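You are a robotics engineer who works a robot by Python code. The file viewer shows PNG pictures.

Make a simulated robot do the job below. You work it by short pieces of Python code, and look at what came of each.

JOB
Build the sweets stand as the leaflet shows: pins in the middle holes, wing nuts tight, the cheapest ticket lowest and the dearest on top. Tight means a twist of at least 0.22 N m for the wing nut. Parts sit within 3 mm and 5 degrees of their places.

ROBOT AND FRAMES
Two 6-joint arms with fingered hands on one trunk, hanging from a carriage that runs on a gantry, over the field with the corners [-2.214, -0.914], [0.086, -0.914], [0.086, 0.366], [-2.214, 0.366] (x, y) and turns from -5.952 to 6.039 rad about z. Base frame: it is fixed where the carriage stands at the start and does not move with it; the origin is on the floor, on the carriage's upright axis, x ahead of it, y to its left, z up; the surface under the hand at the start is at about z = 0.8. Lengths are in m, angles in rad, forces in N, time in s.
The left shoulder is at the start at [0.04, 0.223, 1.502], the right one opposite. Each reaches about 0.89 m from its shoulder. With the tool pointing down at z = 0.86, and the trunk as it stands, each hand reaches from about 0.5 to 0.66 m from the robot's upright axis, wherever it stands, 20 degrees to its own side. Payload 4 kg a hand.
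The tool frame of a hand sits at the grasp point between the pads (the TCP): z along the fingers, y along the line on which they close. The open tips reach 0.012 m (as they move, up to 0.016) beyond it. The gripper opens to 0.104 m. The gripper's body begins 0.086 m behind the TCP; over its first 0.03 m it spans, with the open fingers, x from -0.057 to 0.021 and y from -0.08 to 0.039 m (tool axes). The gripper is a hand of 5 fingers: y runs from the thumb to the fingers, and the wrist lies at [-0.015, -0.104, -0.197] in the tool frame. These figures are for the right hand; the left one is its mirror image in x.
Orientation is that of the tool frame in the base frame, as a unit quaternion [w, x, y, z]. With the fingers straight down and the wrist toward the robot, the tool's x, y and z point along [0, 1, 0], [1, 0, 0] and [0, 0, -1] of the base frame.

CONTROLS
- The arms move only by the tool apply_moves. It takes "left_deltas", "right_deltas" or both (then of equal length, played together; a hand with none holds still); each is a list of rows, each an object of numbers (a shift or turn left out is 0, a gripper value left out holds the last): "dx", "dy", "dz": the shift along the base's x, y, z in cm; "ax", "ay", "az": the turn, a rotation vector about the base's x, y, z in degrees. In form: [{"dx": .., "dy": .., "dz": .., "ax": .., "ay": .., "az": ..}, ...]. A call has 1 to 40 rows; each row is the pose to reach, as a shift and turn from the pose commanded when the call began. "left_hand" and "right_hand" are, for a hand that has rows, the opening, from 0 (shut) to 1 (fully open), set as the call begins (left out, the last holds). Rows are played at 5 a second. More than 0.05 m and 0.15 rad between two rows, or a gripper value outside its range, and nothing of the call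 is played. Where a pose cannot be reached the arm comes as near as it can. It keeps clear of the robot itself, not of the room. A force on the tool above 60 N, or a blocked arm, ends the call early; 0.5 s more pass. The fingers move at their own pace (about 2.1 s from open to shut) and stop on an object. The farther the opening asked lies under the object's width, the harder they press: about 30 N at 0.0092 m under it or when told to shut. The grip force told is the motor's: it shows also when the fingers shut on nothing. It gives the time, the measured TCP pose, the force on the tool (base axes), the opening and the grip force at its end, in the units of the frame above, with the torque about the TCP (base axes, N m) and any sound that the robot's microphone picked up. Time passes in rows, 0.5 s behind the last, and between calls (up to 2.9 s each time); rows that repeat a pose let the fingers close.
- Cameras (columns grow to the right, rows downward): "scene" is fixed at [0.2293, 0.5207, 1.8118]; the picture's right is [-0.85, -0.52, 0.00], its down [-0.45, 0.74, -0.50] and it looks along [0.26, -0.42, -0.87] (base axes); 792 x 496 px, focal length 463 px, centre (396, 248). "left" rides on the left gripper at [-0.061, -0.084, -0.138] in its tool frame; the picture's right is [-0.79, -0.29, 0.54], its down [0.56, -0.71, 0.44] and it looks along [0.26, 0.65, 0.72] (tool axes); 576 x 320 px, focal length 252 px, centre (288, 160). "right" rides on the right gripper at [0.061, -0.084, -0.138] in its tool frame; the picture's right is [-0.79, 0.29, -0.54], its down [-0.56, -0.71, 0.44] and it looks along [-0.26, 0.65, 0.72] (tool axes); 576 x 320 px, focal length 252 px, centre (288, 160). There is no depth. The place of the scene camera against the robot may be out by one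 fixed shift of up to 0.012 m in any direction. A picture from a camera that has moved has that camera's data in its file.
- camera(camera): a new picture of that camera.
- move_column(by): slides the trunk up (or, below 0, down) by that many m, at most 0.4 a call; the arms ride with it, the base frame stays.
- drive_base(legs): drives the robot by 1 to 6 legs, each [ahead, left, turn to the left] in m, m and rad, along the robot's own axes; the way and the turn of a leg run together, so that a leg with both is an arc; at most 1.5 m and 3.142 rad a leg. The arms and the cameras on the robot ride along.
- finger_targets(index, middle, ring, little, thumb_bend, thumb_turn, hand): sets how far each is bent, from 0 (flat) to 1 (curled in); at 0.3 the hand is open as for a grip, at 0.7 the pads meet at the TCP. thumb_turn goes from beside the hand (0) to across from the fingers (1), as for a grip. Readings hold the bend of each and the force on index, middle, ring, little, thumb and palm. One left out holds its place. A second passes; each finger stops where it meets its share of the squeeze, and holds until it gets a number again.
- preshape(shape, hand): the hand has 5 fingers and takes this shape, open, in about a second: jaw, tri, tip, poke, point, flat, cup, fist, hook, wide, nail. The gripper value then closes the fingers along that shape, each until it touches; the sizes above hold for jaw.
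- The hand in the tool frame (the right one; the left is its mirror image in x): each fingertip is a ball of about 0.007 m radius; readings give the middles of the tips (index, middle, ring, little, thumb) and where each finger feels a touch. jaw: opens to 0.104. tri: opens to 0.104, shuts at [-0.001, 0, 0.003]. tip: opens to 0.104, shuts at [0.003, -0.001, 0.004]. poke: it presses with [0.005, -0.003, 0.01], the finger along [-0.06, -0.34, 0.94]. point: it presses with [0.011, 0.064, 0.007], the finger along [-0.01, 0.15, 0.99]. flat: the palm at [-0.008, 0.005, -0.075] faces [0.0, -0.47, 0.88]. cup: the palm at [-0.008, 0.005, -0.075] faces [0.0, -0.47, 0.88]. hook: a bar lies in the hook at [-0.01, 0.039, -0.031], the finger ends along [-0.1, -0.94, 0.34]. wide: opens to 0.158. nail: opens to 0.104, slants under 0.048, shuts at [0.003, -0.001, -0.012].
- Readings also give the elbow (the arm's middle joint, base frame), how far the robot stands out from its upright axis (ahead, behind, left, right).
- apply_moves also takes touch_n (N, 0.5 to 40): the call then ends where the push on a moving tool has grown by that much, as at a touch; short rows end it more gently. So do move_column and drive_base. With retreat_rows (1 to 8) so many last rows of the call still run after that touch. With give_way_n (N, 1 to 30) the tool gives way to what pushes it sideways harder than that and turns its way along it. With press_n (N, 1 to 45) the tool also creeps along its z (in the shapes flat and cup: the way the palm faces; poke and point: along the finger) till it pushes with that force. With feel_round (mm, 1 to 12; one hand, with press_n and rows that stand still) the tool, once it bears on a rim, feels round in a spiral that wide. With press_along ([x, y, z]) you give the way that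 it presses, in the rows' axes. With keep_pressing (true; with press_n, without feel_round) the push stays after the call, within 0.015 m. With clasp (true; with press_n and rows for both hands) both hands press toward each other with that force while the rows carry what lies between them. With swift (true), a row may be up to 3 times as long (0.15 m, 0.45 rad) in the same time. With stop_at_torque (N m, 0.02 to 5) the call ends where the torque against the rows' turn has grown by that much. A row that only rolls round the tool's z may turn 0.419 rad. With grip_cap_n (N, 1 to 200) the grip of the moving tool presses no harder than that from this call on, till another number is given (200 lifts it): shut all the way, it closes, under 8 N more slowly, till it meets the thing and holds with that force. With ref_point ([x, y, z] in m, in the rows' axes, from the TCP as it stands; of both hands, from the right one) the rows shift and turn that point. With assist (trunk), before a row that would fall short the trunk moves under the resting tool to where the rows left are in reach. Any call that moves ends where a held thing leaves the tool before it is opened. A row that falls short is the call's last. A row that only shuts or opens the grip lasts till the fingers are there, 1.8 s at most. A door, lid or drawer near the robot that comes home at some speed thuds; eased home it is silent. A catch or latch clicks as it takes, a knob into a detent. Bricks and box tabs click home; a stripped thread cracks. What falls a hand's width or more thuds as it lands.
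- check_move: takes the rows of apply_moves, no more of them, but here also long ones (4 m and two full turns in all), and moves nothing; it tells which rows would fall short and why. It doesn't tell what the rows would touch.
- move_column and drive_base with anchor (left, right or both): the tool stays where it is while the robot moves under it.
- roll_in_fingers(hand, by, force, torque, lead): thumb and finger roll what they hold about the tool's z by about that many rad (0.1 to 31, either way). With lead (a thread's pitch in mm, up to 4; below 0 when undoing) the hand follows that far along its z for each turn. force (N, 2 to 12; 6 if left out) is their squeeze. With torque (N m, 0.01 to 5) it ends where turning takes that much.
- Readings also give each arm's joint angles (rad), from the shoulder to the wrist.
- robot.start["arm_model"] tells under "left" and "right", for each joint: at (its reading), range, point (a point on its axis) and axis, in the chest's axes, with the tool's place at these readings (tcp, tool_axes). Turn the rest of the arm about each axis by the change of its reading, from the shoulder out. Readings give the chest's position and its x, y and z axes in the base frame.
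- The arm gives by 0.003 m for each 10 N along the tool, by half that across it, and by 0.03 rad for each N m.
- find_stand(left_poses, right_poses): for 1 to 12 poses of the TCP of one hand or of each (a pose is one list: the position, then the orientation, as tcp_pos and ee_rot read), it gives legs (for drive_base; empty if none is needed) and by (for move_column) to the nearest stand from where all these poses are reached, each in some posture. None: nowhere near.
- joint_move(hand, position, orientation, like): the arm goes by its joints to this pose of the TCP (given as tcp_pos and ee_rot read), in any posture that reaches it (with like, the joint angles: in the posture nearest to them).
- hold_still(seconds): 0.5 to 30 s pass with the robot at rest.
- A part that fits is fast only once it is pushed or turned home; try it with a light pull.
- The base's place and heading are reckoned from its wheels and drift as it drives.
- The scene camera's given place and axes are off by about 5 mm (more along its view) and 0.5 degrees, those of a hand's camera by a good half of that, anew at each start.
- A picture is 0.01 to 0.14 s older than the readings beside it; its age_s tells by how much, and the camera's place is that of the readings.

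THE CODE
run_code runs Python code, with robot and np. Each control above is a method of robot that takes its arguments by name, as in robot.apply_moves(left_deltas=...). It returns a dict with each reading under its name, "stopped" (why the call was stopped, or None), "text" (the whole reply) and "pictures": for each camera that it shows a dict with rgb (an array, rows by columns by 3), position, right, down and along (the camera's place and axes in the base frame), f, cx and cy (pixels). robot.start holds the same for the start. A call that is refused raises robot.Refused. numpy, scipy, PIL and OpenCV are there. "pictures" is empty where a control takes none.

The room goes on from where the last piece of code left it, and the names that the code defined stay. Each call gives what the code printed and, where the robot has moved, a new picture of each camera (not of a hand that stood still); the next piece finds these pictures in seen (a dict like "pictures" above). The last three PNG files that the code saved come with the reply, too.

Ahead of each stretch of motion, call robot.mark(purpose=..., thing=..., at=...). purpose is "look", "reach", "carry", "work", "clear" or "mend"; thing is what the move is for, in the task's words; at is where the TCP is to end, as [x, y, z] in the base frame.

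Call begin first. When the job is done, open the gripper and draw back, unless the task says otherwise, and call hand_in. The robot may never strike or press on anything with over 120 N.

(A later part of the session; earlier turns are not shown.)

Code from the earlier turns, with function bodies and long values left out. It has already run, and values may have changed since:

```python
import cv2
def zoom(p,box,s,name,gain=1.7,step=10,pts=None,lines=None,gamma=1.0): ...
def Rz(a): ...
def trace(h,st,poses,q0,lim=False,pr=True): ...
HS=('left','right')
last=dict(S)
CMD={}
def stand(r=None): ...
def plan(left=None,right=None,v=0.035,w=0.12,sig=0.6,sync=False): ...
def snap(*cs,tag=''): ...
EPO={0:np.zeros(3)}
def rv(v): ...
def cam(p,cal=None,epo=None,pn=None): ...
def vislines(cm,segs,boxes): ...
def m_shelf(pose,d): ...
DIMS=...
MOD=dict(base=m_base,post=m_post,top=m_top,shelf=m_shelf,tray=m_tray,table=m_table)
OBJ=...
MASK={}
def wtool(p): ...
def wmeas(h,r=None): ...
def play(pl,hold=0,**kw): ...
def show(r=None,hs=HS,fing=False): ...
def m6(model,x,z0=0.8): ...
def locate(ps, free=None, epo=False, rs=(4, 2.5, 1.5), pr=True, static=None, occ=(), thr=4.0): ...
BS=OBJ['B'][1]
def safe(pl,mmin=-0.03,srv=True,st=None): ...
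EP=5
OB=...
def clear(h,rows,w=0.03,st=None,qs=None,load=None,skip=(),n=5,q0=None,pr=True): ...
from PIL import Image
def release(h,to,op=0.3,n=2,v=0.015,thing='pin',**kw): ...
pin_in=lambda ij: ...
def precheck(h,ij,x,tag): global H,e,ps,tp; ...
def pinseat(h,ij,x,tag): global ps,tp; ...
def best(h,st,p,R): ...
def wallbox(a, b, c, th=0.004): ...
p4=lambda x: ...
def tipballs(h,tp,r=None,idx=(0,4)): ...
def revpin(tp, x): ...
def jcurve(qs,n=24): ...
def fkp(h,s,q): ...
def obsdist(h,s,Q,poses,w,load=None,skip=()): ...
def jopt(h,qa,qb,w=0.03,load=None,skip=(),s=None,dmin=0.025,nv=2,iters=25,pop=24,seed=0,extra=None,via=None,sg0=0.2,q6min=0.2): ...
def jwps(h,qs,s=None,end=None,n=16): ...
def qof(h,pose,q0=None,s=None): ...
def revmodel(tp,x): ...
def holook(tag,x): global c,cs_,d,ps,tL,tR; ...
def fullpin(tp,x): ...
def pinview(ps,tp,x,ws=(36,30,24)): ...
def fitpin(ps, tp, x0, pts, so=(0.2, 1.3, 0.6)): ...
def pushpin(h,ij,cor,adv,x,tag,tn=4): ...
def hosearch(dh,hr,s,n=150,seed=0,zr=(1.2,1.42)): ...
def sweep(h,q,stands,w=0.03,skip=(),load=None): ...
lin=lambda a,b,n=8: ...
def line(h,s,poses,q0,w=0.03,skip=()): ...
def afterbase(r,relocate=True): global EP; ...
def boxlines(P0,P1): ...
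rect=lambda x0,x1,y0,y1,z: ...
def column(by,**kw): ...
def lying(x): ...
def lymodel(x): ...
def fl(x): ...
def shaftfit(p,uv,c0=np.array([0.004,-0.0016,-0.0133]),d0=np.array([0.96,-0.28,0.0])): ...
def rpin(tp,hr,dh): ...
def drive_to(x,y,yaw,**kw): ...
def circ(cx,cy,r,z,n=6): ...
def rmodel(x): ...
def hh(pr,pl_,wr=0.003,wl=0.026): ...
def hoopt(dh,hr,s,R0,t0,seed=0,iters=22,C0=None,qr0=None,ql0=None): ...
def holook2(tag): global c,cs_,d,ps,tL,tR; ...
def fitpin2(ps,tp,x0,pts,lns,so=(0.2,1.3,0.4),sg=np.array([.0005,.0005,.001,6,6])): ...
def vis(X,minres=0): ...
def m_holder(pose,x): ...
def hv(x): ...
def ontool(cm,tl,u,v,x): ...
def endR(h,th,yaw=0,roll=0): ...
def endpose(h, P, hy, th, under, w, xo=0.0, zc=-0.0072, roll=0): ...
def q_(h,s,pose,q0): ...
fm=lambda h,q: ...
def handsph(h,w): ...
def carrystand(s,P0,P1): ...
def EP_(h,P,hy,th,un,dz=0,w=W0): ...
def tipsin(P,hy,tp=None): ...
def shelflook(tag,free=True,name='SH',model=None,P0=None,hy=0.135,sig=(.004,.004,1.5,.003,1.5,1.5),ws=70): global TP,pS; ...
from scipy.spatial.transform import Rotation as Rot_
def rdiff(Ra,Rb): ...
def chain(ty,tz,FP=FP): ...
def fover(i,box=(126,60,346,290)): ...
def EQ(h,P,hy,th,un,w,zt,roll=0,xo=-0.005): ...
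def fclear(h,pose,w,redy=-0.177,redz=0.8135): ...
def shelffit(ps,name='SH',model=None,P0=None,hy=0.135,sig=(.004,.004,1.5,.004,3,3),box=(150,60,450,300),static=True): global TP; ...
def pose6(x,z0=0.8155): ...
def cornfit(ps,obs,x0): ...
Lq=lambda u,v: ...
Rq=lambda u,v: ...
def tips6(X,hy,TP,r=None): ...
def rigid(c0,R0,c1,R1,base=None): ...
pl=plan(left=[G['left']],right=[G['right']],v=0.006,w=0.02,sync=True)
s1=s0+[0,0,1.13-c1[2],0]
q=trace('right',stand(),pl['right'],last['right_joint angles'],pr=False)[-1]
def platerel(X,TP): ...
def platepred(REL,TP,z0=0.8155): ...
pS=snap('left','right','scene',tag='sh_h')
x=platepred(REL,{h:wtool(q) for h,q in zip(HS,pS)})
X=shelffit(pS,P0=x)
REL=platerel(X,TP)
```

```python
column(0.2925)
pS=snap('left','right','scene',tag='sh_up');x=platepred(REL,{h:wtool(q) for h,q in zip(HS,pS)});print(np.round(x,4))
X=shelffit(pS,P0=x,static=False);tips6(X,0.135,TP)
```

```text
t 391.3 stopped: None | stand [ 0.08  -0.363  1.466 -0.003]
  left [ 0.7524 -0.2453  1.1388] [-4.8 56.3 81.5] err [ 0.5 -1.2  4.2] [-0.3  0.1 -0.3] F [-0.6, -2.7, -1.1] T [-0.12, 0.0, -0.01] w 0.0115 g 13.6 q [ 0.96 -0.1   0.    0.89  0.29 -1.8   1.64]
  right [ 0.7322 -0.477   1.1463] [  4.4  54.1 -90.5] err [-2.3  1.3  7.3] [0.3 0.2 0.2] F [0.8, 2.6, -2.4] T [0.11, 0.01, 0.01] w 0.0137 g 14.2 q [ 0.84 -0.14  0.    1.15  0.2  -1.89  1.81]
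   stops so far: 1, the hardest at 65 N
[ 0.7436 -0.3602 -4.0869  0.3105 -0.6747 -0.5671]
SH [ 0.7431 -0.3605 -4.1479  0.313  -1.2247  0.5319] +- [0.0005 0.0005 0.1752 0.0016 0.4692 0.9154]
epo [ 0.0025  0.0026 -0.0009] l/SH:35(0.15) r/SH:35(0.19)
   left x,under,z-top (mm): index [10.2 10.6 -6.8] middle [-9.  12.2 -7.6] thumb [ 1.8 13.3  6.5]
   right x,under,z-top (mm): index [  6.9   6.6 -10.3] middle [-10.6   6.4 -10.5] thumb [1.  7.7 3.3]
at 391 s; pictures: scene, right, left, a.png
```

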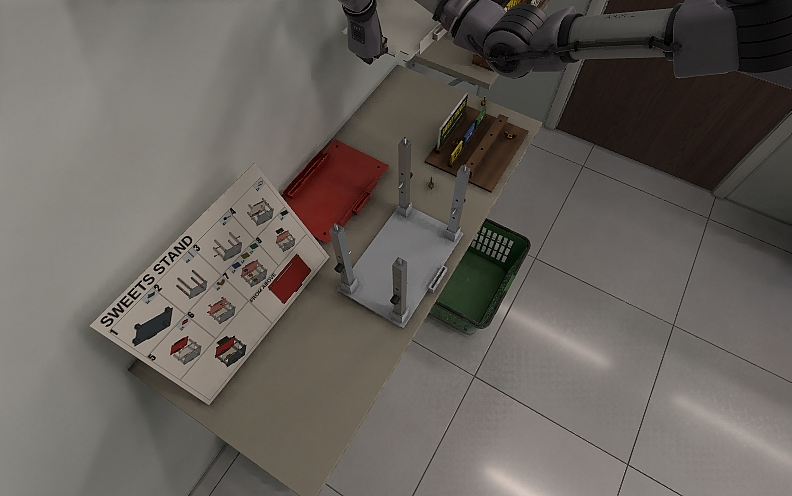

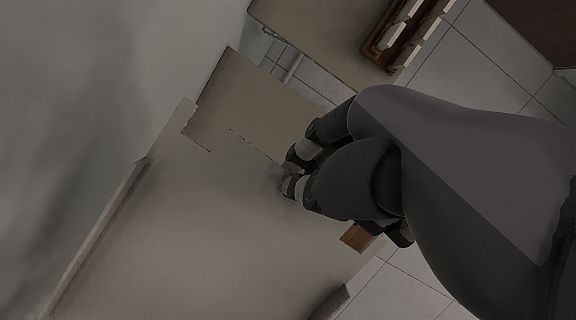

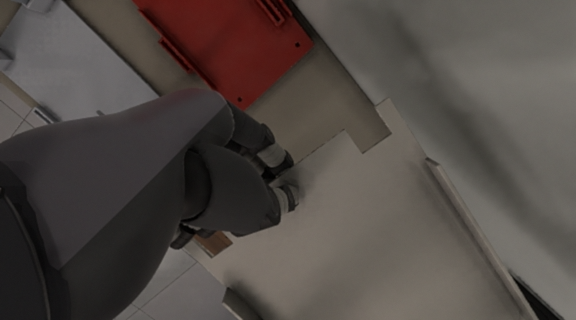

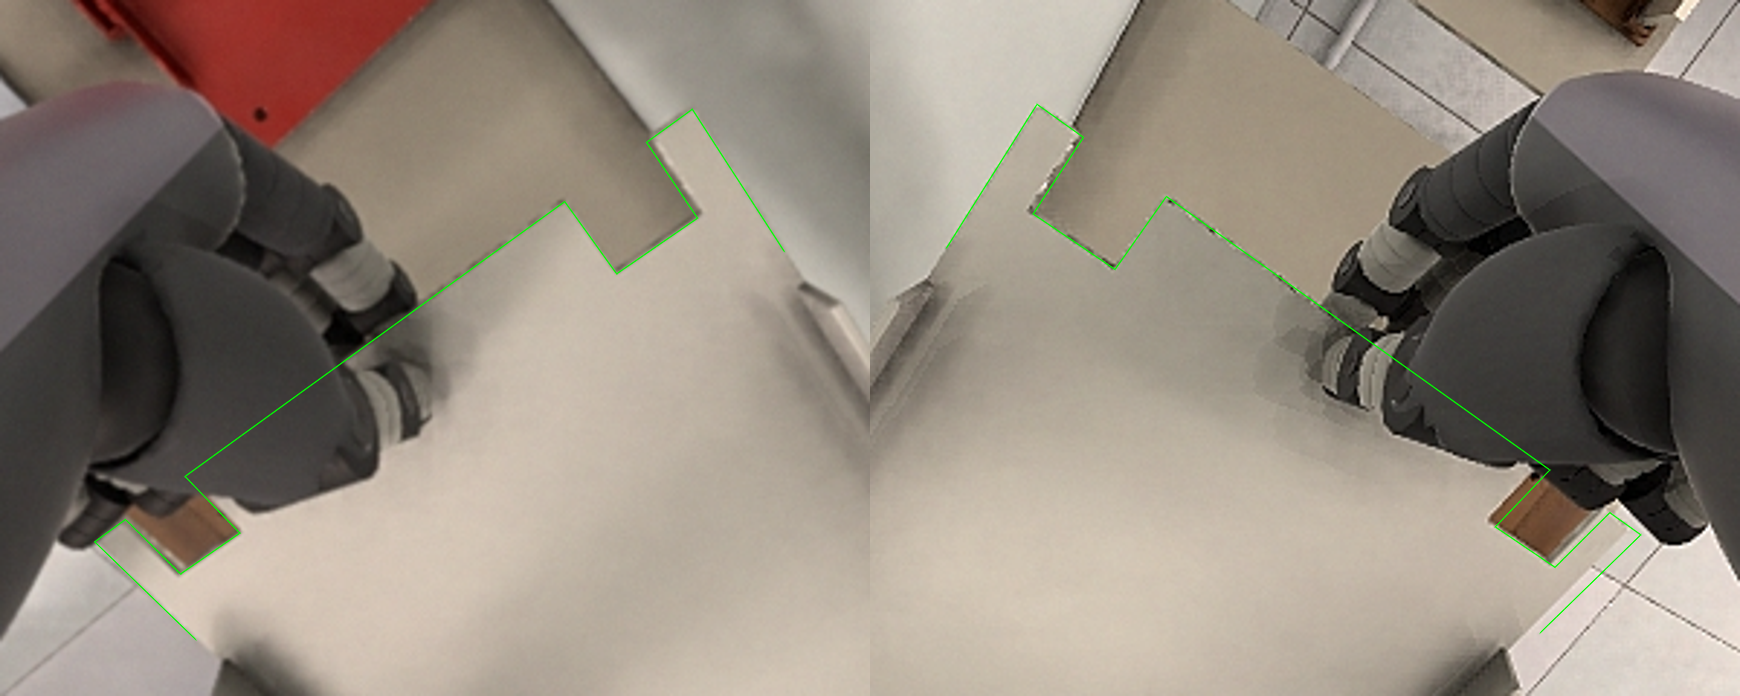

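```python
from matplotlib.path import Path as MP
```

```text
Traceback (most recent call last):
  File "code197", line 2, in <module>
    from matplotlib.path import Path as MP
ModuleNotFoundError: No module named 'matplotlib'
at 391 s; pictures: none, as the robot has not moved
```

```python
def polymask(P):
    m=np.zeros((320,576),np.uint8);cv2.fillPoly(m,[np.round(np.array(P)).astype(np.int32)],1)
    return lambda uv:m[np.clip(uv[:,1].astype(int),0,319),np.clip(uv[:,0].astype(int),0,575)]>0
ML=polymask([(0,130)]+[Lq(*a) for a in[(0,90),(240,70),(440,290),(450,410),(390,490),(260,522),(215,508),(130,512),(95,555),(50,560),(10,640)]]+[(130,320),(0,320)])
MR=polymask([(576,110)]+[Rq(*a) for a in[(1740,80),(1510,60),(1310,280),(1300,400),(1385,445),(1500,478),(1560,482),(1600,515),(1660,555),(1735,560)]]+[(460,320),(576,320)])
def holdlook(tag,x=None,name='SH',model=None,hy=0.135,ps=None,**kw):
    global pS,REL,X
    pS=ps or snap('left','right','scene',tag=tag);MASK[pS[0]['i']]=ML;MASK[pS[1]['i']]=MR
    if x is None:x=platepred(REL,{h:wtool(q) for h,q in zip(HS,pS)});print('pred',np.round(x,4))
    X=shelffit(pS,name=name,model=model,P0=list(x),hy=hy,**kw);tips6(X,hy,TP,pS[0]['r']);REL=platerel(X,TP);return X
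X=holdlook('',x=[0.7432,-0.3603,-4.1,0.3125,-0.8,0.0],ps=pS,static=False)
```

```text
SH [ 0.7435 -0.3601 -3.9965  0.3114 -0.4847  0.3782] +- [0.0004 0.0004 0.0837 0.0005 0.2131 0.1787]
epo [ 0.0025  0.0026 -0.0009] l/SH:57(0.13) r/SH:65(0.15)
   left x,under,z-top (mm): index [10.2 10.7 -6.8] middle [-9.  12.2 -7.5] thumb [ 1.8 13.1  6.6]
   right x,under,z-top (mm): index [ 6.   5.4 -6.9] middle [-11.5   5.3  -7.1] thumb [0.2 6.7 6.7]
at 391 s; pictures: a.png
```

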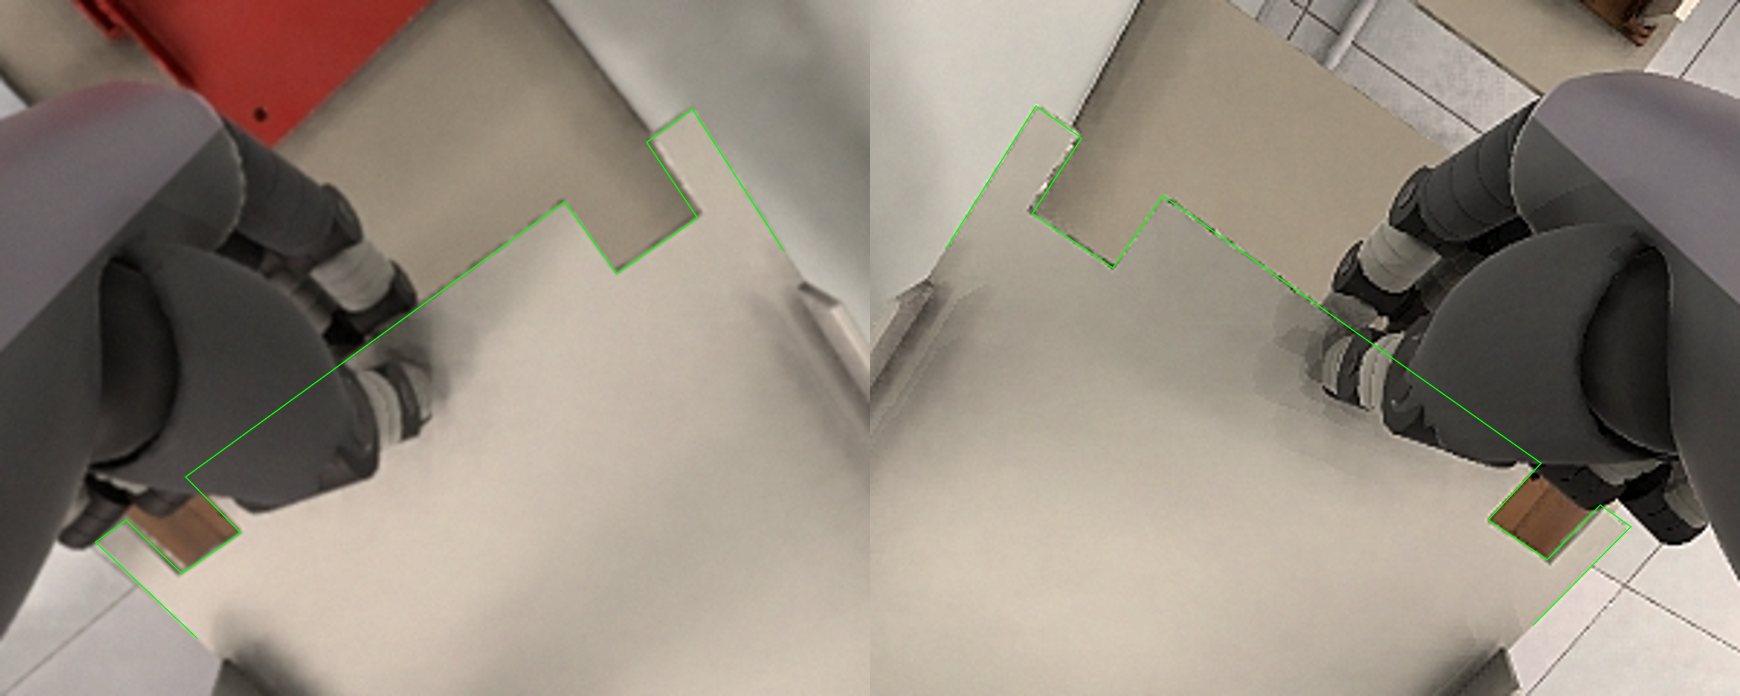

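```python
s=stand();s2=carrystand(s,[X[0]-0.0025,X[1]-0.0026,1.127,X[2]],[BS[0]-0.0025,BS[1]-0.0026,1.127,BS[2]]);print(np.round(s2,4))
drive_to(s2[0],s2[1],s2[3]);show(fing=True)
pS=snap('left','right','scene',tag='sh_over')
print({k:(o[0],np.round(o[1],4),o[2],o[3]) for k,o in OBJ.items()})
Image.fromarray(np.hstack([zoom(cam(q),(0,0,576,320),1.6,None,step=0,gain=1.6) for q in pS[:2]])).save('a.png')
```

```text
[-0.1547  0.0224  1.4658  0.0539]
t 394.2 stopped: None | stand [-0.153  0.029  1.468  0.057]
  left [0.5103 0.1875 1.1398] [-5.  56.3 84.9] err [0. 0. 0.] [0. 0. 0.] F [0.6, -2.4, -2.0] T [-0.1, 0.04, -0.02] w 0.0115 g 14.3 q [ 0.96 -0.1   0.    0.89  0.29 -1.8   1.64]
  right [ 0.5038 -0.045   1.1464] [  4.6  54.1 -87. ] err [0. 0. 0.] [0. 0. 0.] F [1.0, 3.1, -1.5] T [0.12, -0.02, -0.01] w 0.0137 g 14.2 q [ 0.84 -0.14  0.    1.15  0.2  -1.89  1.81]
   stops so far: 1, the hardest at 65 N
t 394.2 stopped: None | stand [-0.153  0.029  1.468  0.057]
  left [0.5103 0.1875 1.1398] [-5.  56.3 84.9] err [0. 0. 0.] [0. 0. 0.] F [0.6, -2.4, -2.0] T [-0.1, 0.04, -0.02] w 0.0115 g 14.3 q [ 0.96 -0.1   0.    0.89  0.29 -1.8   1.64]
    ff [6.5, 5.0, 0.0, 0.0, 10.2, 0.0] tips [[-0.0085, 0.023, 0.0038], [0.0107, 0.0218, 0.005], [0.0269, -0.004, -0.0662], [0.0434, -0.0071, -0.0696], [-0.0009, 0.0102, -0.0018]]
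  right [ 0.5038 -0.045   1.1464] [  4.6  54.1 -87. ] err [0. 0. 0.] [0. 0. 0.] F [1.0, 3.1, -1.5] T [0.12, -0.02, -0.01] w 0.0137 g 14.2 q [ 0.84 -0.14  0.    1.15  0.2  -1.89  1.81]
    ff [5.7, 5.3, 0.0, 0.0, 9.3, 0.0] tips [[0.0078, 0.0276, 0.004], [-0.0097, 0.0271, 0.0034], [-0.027, -0.0043, -0.0664], [-0.0433, -0.007, -0.0699], [0.0027, 0.0156, -0.003]]
   stops so far: 1, the hardest at 65 N
{'B0': ('base', array([ 0.5308,  0.0176, -3.9788]), 0, 10), 'B1': ('base', array([0.5288, 0.0429, 0.9842]), 16, 18), 'P1': ('post', array([ 0.6239,  0.4014, -1.1391]), 0, 115), 'P2': ('post', array([0.5656, 0.4495, 2.1926]), 0, 102), 'P3': ('post', array([ 0.5126,  0.4235, -2.3619]), 0, 89), 'P4': ('post', array([0.4507, 0.4107, 4.9946]), 0, 56), 'T': ('top', array([ 0.7785, -0.0323,  0.0538]), 0, 1000000), 'SH': ('shelf', array([ 0.7515, -0.3587, -4.79  ]), 0, 263), 'TR': ('tray', array([ 0.5111, -0.3624,  0.0124]), 0, 1000000), 'B2': ('base', array([ 0.4896,  0.0396, 92.6005]), 21, 23), 'B': ('base', array([ 0.5076,  0.0627, -0.7484]), 51, 1000000), 'P4b': ('post', array([ 0.4535,  0.4663, -5.9979]), 60, 0), 'S11': ('stand', array([ 0.5792,  0.1868, -0.7484]), 87, 1000000), 'S1-1': ('stand', array([ 0.576 , -0.0632, -0.7484]), 100, 1000000), 'S-1-1': ('stand', array([ 0.436 , -0.0614, -0.7484]), 113, 1000000), 'S-11': ('stand', array([ 0.4392,  0.1886, -0.7484]), 126, 1000000)}
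at 394 s; pictures: scene, right, left, a.png
```

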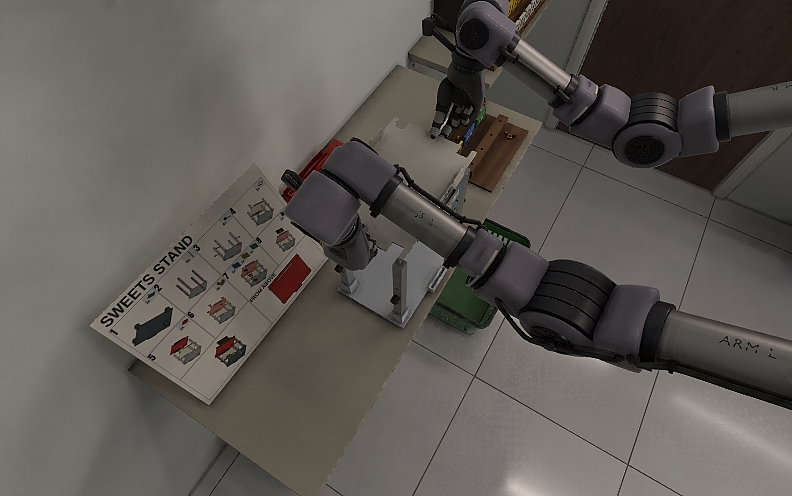

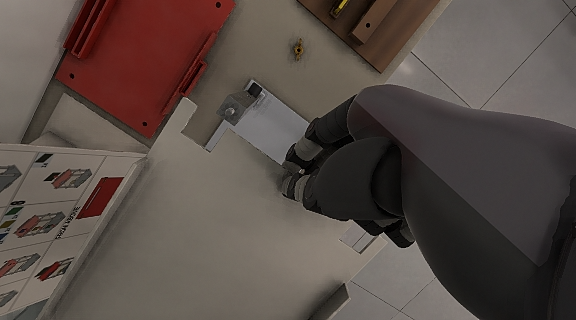

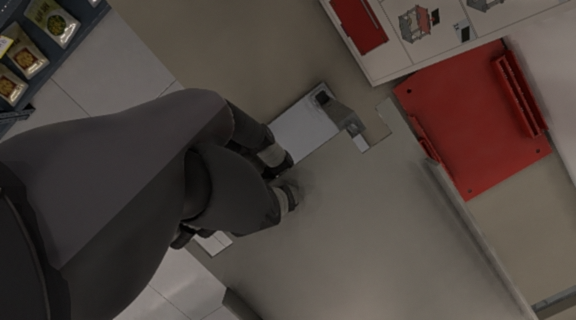

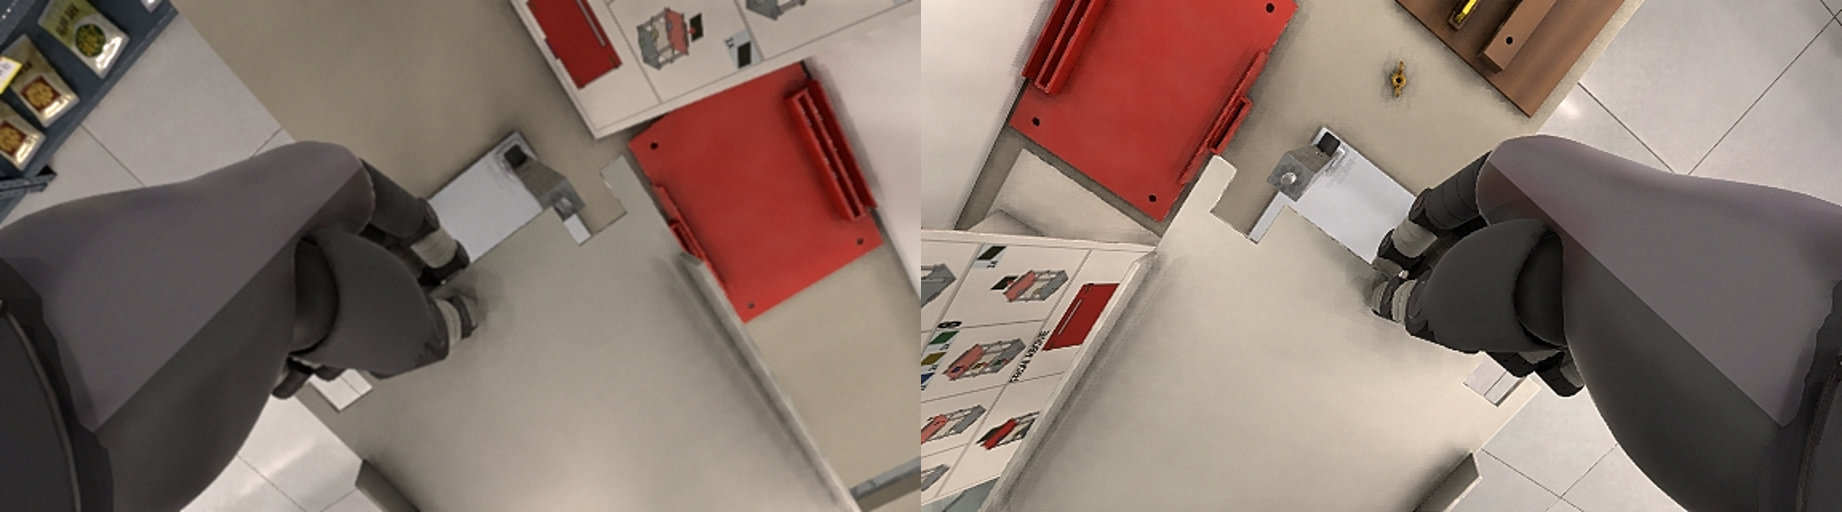

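```python
for q,m in zip(pS,(ML,MR)):MASK[q['i']]=m
print(EPO.get(EP),EP)
def jointfit(ps,name='SH',model=None,hy=0.135,epo=True,static=None,rs=(5,3,1.5)):
    global X,TP,REL
    model=model or (lambda x:m_shelf(x,DIMS['shelf']))
    for it in range(2):
        x=platepred(REL,{h:wtool(q) for h,q in zip(HS,ps)})
        X=locate(ps[:2],free={name:(lambda x:m6(model,x,0.8155),x,[.004,.004,1,.002,1,1])},epo=epo,rs=rs if it==0 else (2.5,1.5),static=static or [k for k in OBJ if k!=name],pr=it==1)[name]
    TP={h:wtool(q) for h,q in zip(HS,ps)};tips6(X,hy,TP,ps[0]['r']);ims=[];m=m6(model,X,0.8155)
    st=[MOD[o[0]](o[1],DIMS[o[0]]) for k,o in OBJ.items() if o[2]<=ps[0]['i']<=o[3] and k!=name];sg=list(m[0])+sum([list(a[0]) for a in st],[]);bx=list(m[1])+sum([list(a[1]) for a in st],[])
    rows=[]
    for box in((305,70,415,170),(170,205,280,285)):
        ims=[]
        for h,q in zip(HS,ps):
            b=box if h=='left' else (576-box[2],box[1],576-box[0],box[3])
            ims+=[zoom(cam(q),b,4.2,None,step=0,gain=1.7),zoom(cam(q),b,4.2,None,step=0,gain=1.7,lines=vislines(cam(q),sg,bx))]
        rows.append(np.hstack(ims))
    Image.fromarray(np.vstack(rows)).save('a.png');print('plate - base: mm',np.round((X[:2]-BS[:2])*1000,1),'yaw',round(X[2]-BS[2],2),'z',round(0.8155+X[3],4),'tilt',np.round(X[4:],2));return X
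X=jointfit(pS)
```

```text
[ 0.0025  0.0026 -0.0009] 9
SH [ 0.5105  0.0718 -1.0909  0.3135 -0.6677  0.2626] +- [0.0002 0.0002 0.0505 0.0003 0.1797 0.1615]
epo [ 0.0044  0.0022 -0.0055] l/SH:71(0.15) l/T:8(0.63) l/B:20(0.27) l/S11:40(0.20) r/SH:77(0.28) r/T:11(0.33) r/TR:19(0.23) r/B:19(0.06) r/S1-1:39(0.16)
   left x,under,z-top (mm): index [ 9.7 11.4 -7.1] middle [-9.5 13.  -7.8] thumb [ 1.4 13.9  6.2]
   right x,under,z-top (mm): index [ 6.3  5.8 -7.5] middle [-11.2   5.6  -7.7] thumb [0.5 7.  6.1]
plate - base: mm [2.9 9.1] yaw -0.34 z 1.129 tilt [-0.67  0.26]
at 394 s; pictures: a.png
```

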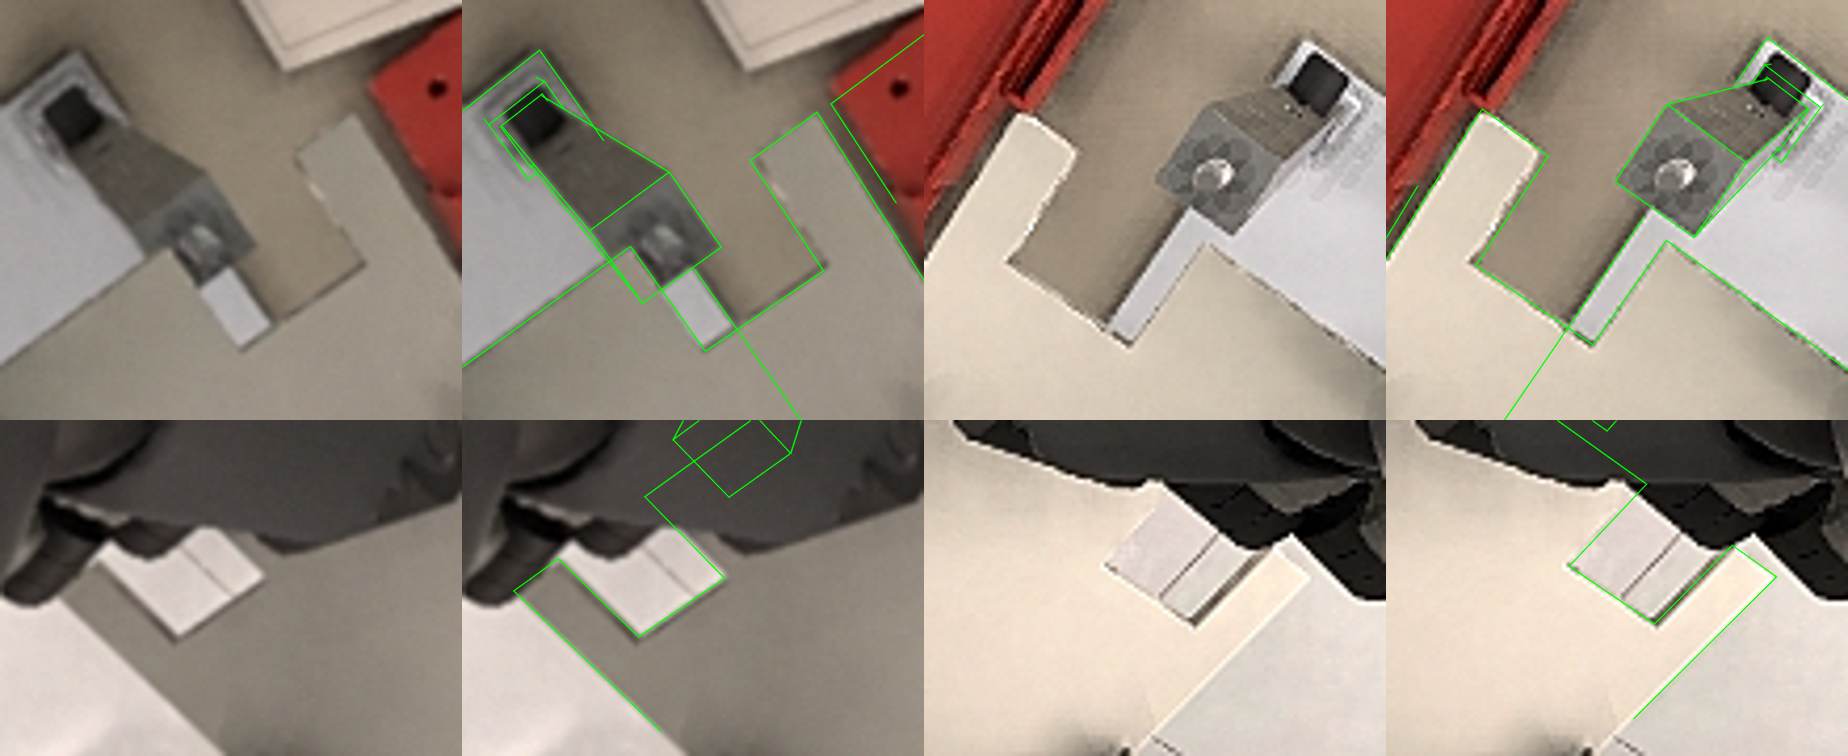

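```python
def plate_to(X,tgt,v=0.012,via=None,**kw):
    c0,R0=pose6(X);c1=np.array(tgt[:3]);R1=Rz(tgt[3])
    G=rigid(c0,R0,c1,R1);W={h:[G[h]] for h in HS}
    if via is not None:
        V=rigid(c0,R0,c1+[0,0,via],R1);W={h:[V[h],G[h]] for h in HS}
    return safe(plan(left=W['left'],right=W['right'],v=v,w=0.02,sync=True))
for h in HS:CMD[h]=wmeas(h)
REL=platerel(X,TP)
pl=plate_to(X,[BS[0],BS[1],1.080,BS[2]],via=0.02)
play(pl);show(fing=True)
pS=snap('left','right','scene',tag='sh_over2')
for q,m in zip(pS,(ML,MR)):MASK[q['i']]=m
X=jointfit(pS,epo=False)
```

```text
left 7 rows m 0.09 |q6| 1.66 dq 0.06 end [ 0.95 -0.11  0.    0.76  0.26 -1.66  1.61]
  right 7 rows m 0.05 |q6| 1.76 dq 0.03 end [ 0.8  -0.12  0.    1.07  0.22 -1.76  1.77]
t 396.1 stopped: None | stand [-0.154  0.029  1.468  0.057]
  left [0.5089 0.1773 1.0926] [-5.3 55.7 84.8] err [-0.5 -0.4  0.4] [-0.   0.1  0. ] F [-0.7, -0.3, -1.0] T [-0.09, 0.0, 0.0] w 0.0127 g 13.8 q [ 0.92 -0.12  0.    0.82  0.26 -1.68  1.63]
    ff [6.3, 4.8, 0.0, 0.1, 9.7, 0.0] tips [[-0.0084, 0.0245, 0.0042], [0.0107, 0.0218, 0.005], [0.0269, -0.004, -0.0662], [0.0434, -0.0071, -0.0696], [-0.0017, 0.0115, -0.0025]]
  right [ 0.504  -0.0543  1.0964] [  5.4  54.6 -86.6] err [0.8 0.5 0.3] [-0.2 -0.1 -0.3] F [0.1, 1.7, -1.0] T [0.05, -0.01, -0.01] w 0.0137 g 13.8 q [ 0.78 -0.12  0.    1.09  0.22 -1.78  1.77]
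    ff [5.8, 5.1, 0.1, 0.0, 9.3, 0.1] tips [[0.0078, 0.0276, 0.004], [-0.0097, 0.0271, 0.0034], [-0.027, -0.0043, -0.0664], [-0.0433, -0.007, -0.0699], [0.0027, 0.0156, -0.003]]
   stops so far: 1, the hardest at 65 N
SH [ 0.5071  0.0625 -0.8327  0.2643 -0.0649 -0.1055] +- [0.0001 0.0001 0.0373 0.0002 0.14   0.1625]
epo [ 0.0044  0.0022 -0.0055] l/SH:69(0.21) l/T:8(0.10) l/B:18(0.36) l/S11:58(0.12) l/S-11:6(0.17) r/SH:58(0.28) r/T:8(0.23) r/TR:16(0.20) r/B:18(0.10) r/S1-1:55(0.11) r/S-1-1:9(0.18)
   left x,under,z-top (mm): index [ 9.6 11.2 -8.3] middle [-9.6 13.4 -7.5] thumb [ 2.2 13.   5.8]
   right x,under,z-top (mm): index [ 6.6  6.3 -8.1] middle [-10.9   6.2  -8.3] thumb [0.8 7.5 5.4]
plate - base: mm [-0.5 -0.2] yaw -0.08 z 1.0798 tilt [-0.06 -0.11]
at 396 s; pictures: scene, right, left, a.png
```

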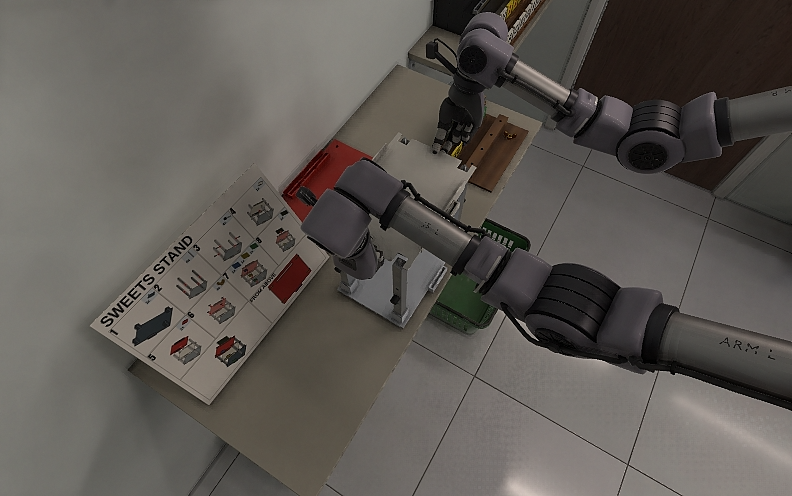

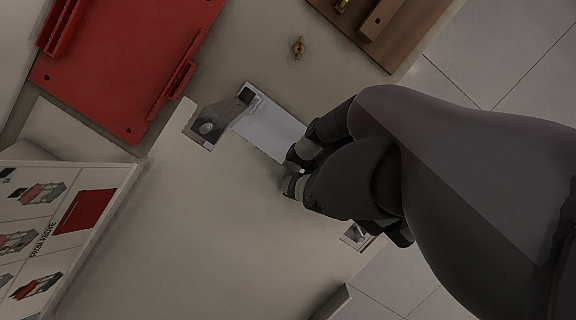

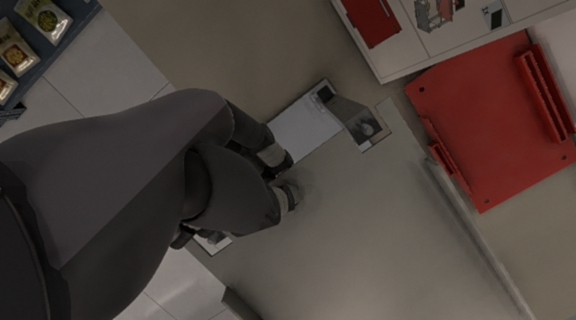

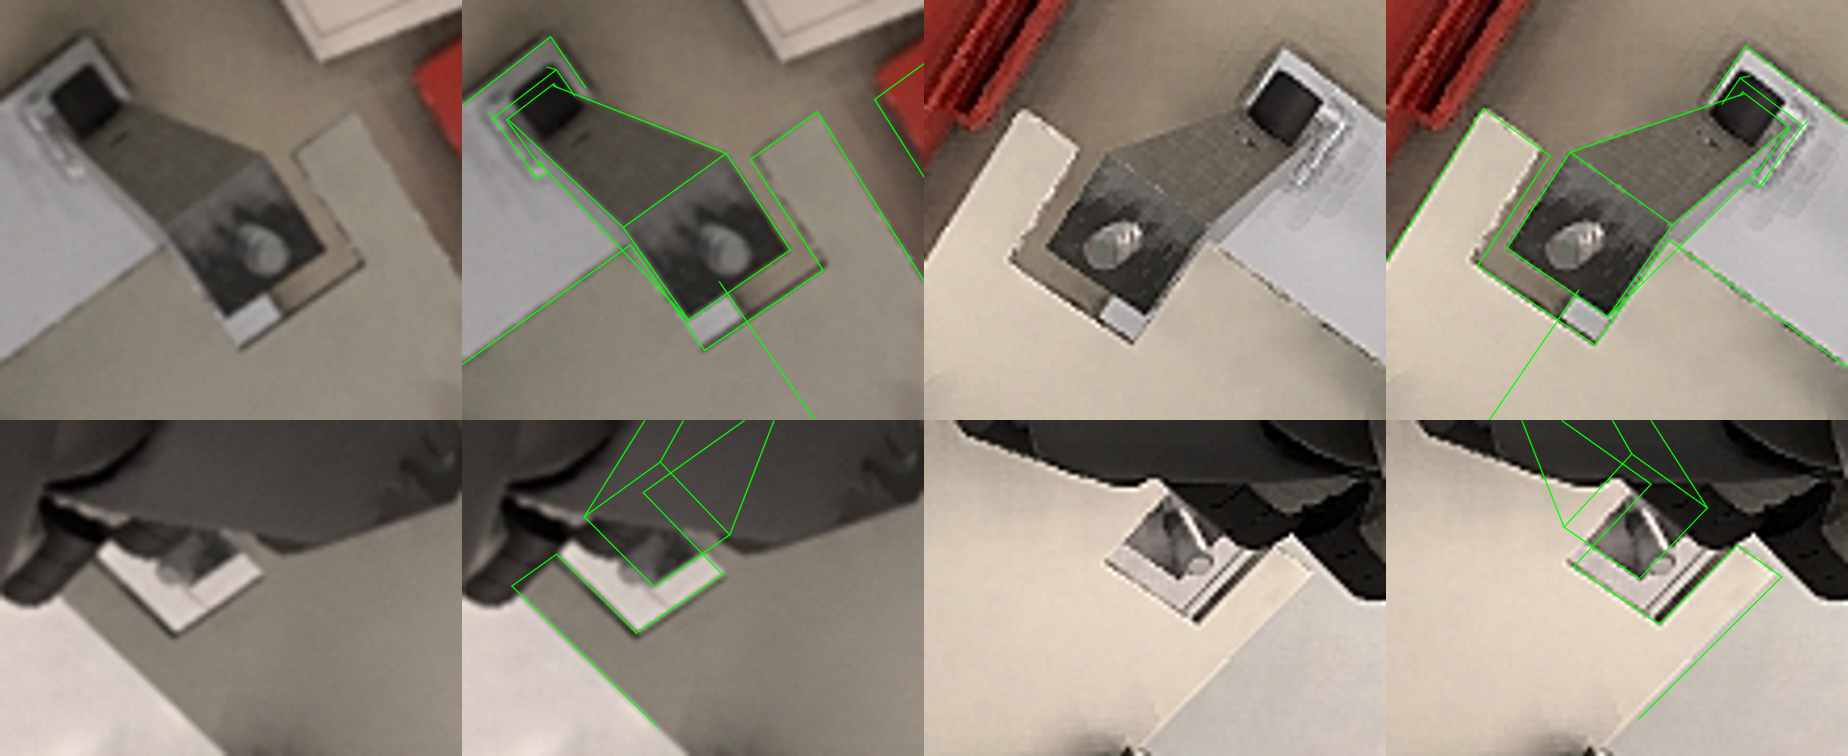

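```python
REL=platerel(X,TP)
column(-0.02,touch_n=4)
pS=snap('left','right','scene',tag='sh_in')
for q,m in zip(pS,(ML,MR)):MASK[q['i']]=m
X=jointfit(pS,epo=False)
```

```text
t 398.2 stopped: None | stand [-0.154  0.031  1.45   0.057]
  left [0.5091 0.1773 1.0719] [-5.3 55.7 84.8] err [-0.3 -0.4 -0.3] [-0.   0.1  0. ] F [0.6, -0.3, -1.9] T [-0.07, 0.03, -0.04] w 0.0127 g 14.3 q [ 0.92 -0.12  0.    0.81  0.26 -1.68  1.62]
  right [ 0.5037 -0.0539  1.0757] [  5.4  54.6 -86.6] err [ 0.5  0.9 -0.4] [-0.2 -0.1 -0.3] F [0.2, 0.3, -1.7] T [0.05, -0.04, 0.02] w 0.0137 g 14.1 q [ 0.78 -0.12  0.    1.09  0.22 -1.77  1.76]
   stops so far: 1, the hardest at 65 N
SH [ 0.5069  0.0622 -0.8013  0.2439 -0.8704  0.6354] +- [0.0001 0.0002 0.0462 0.0002 0.1318 0.2235]
epo [ 0.0044  0.0022 -0.0055] l/SH:41(0.17) l/T:8(0.14) l/B:19(0.37) l/S11:61(0.13) l/S-11:15(0.22) r/SH:40(0.15) r/T:7(0.33) r/TR:16(0.11) r/B:17(0.18) r/S1-1:60(0.21) r/S-1-1:18(0.29)
   left x,under,z-top (mm): index [ 9.9 11.2 -6.9] middle [-9.3 13.4 -6.3] thumb [ 2.3 13.1  7.2]
   right x,under,z-top (mm): index [  6.8   7.2 -10.1] middle [-10.7   7.  -10.5] thumb [0.8 8.2 3.4]
plate - base: mm [-0.7 -0.5] yaw -0.05 z 1.0594 tilt [-0.87  0.64]
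at 398 s; pictures: scene, right, left, a.png
```

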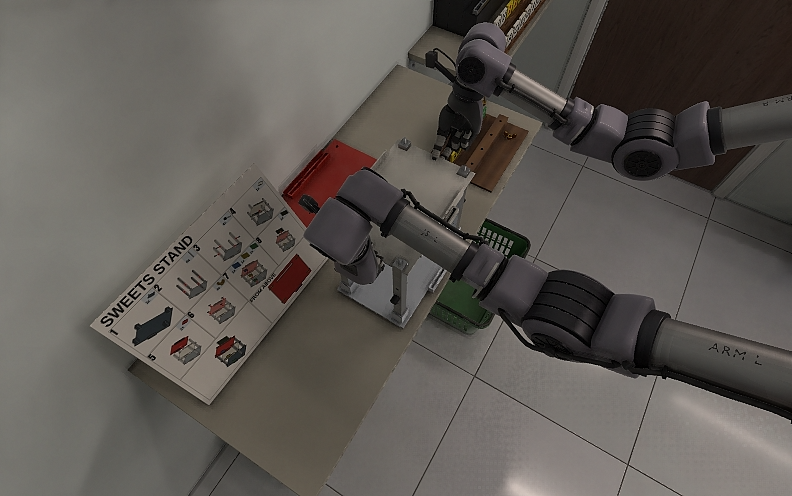

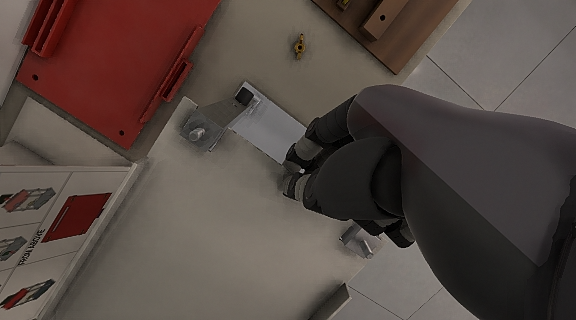

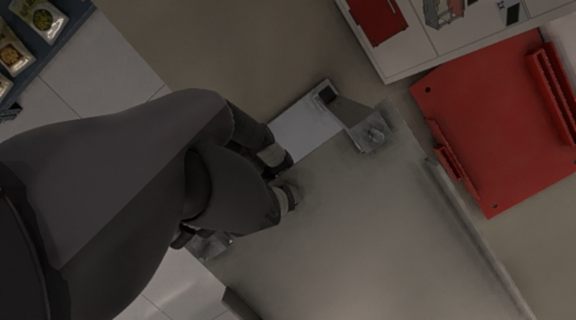

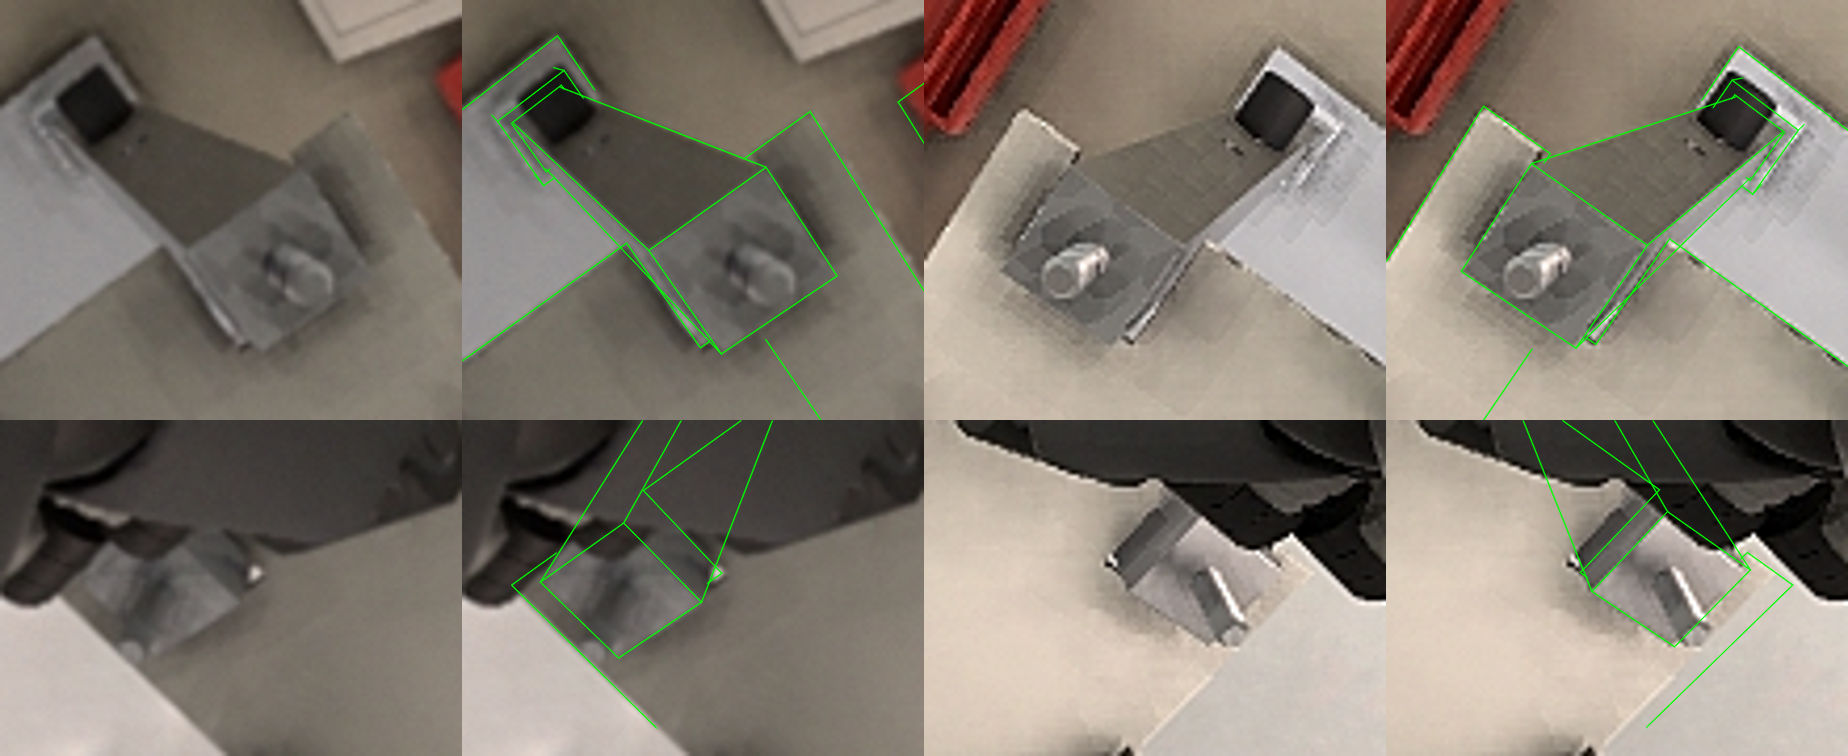

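```python
column(-0.120,touch_n=3)
show(fing=True)
pS=snap('left','right','scene',tag='sh_down')
for q,m in zip(pS,(ML,MR)):MASK[q['i']]=m
X=jointfit(pS,epo=False)
```

```text
t 406.0 stopped: the force on the tool changed by as much as was asked; the commanded pose is now the measured one | stand [-0.154  0.03   1.329  0.057]
  left [0.5111 0.1771 0.9564] [-5.3 55.7 84.8] err [ 1.7 -0.6  4.2] [-0.   0.1  0. ] F [-0.5, -0.5, -0.4] T [-0.03, 0.0, -0.03] w 0.0129 g 13.9 q [ 0.93 -0.12  0.    0.82  0.26 -1.68  1.63]
  right [ 0.505  -0.0539  0.9589] [  5.6  54.6 -86.5] err [1.8 0.9 2.8] [-0.2 -0.2 -0.3] F [-0.4, 0.5, 1.4] T [0.06, 0.0, 0.02] w 0.013 g 14.3 q [ 0.78 -0.12  0.    1.1   0.22 -1.78  1.77]
   stops so far: 1, the hardest at 65 N | stopped: the force on the tool changed by as much as was asked; the commanded pose is now the measured one
t 406.0 stopped: the force on the tool changed by as much as was asked; the commanded pose is now the measured one | stand [-0.154  0.03   1.329  0.057]
  left [0.5111 0.1771 0.9564] [-5.3 55.7 84.8] err [ 1.7 -0.6  4.2] [-0.   0.1  0. ] F [-0.5, -0.5, -0.4] T [-0.03, 0.0, -0.03] w 0.0129 g 13.9 q [ 0.93 -0.12  0.    0.82  0.26 -1.68  1.63]
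    ff [6.0, 5.6, 0.0, 0.0, 11.9, 0.0] tips [[-0.008, 0.023, 0.0036], [0.0107, 0.0218, 0.005], [0.0269, -0.004, -0.0662], [0.0434, -0.0071, -0.0696], [-0.0007, 0.0102, -0.0016]]
  right [ 0.505  -0.0539  0.9589] [  5.6  54.6 -86.5] err [1.8 0.9 2.8] [-0.2 -0.2 -0.3] F [-0.4, 0.5, 1.4] T [0.06, 0.0, 0.02] w 0.013 g 14.3 q [ 0.78 -0.12  0.    1.1   0.22 -1.78  1.77]
    ff [5.6, 5.4, 0.0, 0.2, 11.7, 0.0] tips [[0.0078, 0.0276, 0.004], [-0.0097, 0.0255, 0.0038], [-0.027, -0.0043, -0.0664], [-0.0433, -0.007, -0.0699], [0.0027, 0.0156, -0.003]]
   stops so far: 1, the hardest at 65 N | stopped: the force on the tool changed by as much as was asked; the commanded pose is now the measured one
SH [ 0.5073  0.0622 -0.9534  0.1289 -0.5921  0.6766] +- [0.0002 0.0002 0.0648 0.0003 0.1589 0.3562]
epo [ 0.0044  0.0022 -0.0055] l/SH:11(0.15) l/B:33(0.29) l/S11:44(0.20) l/S-11:18(0.13) r/SH:20(0.12) r/TR:18(0.07) r/B:31(0.24) r/S1-1:15(0.26) r/S-1-1:22(0.14)
   left x,under,z-top (mm): index [ 9.6 10.8 -7.5] middle [-9.1 12.7 -8.5] thumb [ 1.4 13.8  5.5]
   right x,under,z-top (mm): index [  6.9   6.7 -10.2] middle [-10.7   7.7  -9.5] thumb [0.9 7.7 3.3]
plate - base: mm [-0.3 -0.5] yaw -0.21 z 0.9444 tilt [-0.59  0.68]
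at 406 s; pictures: scene, right, left, a.png
```

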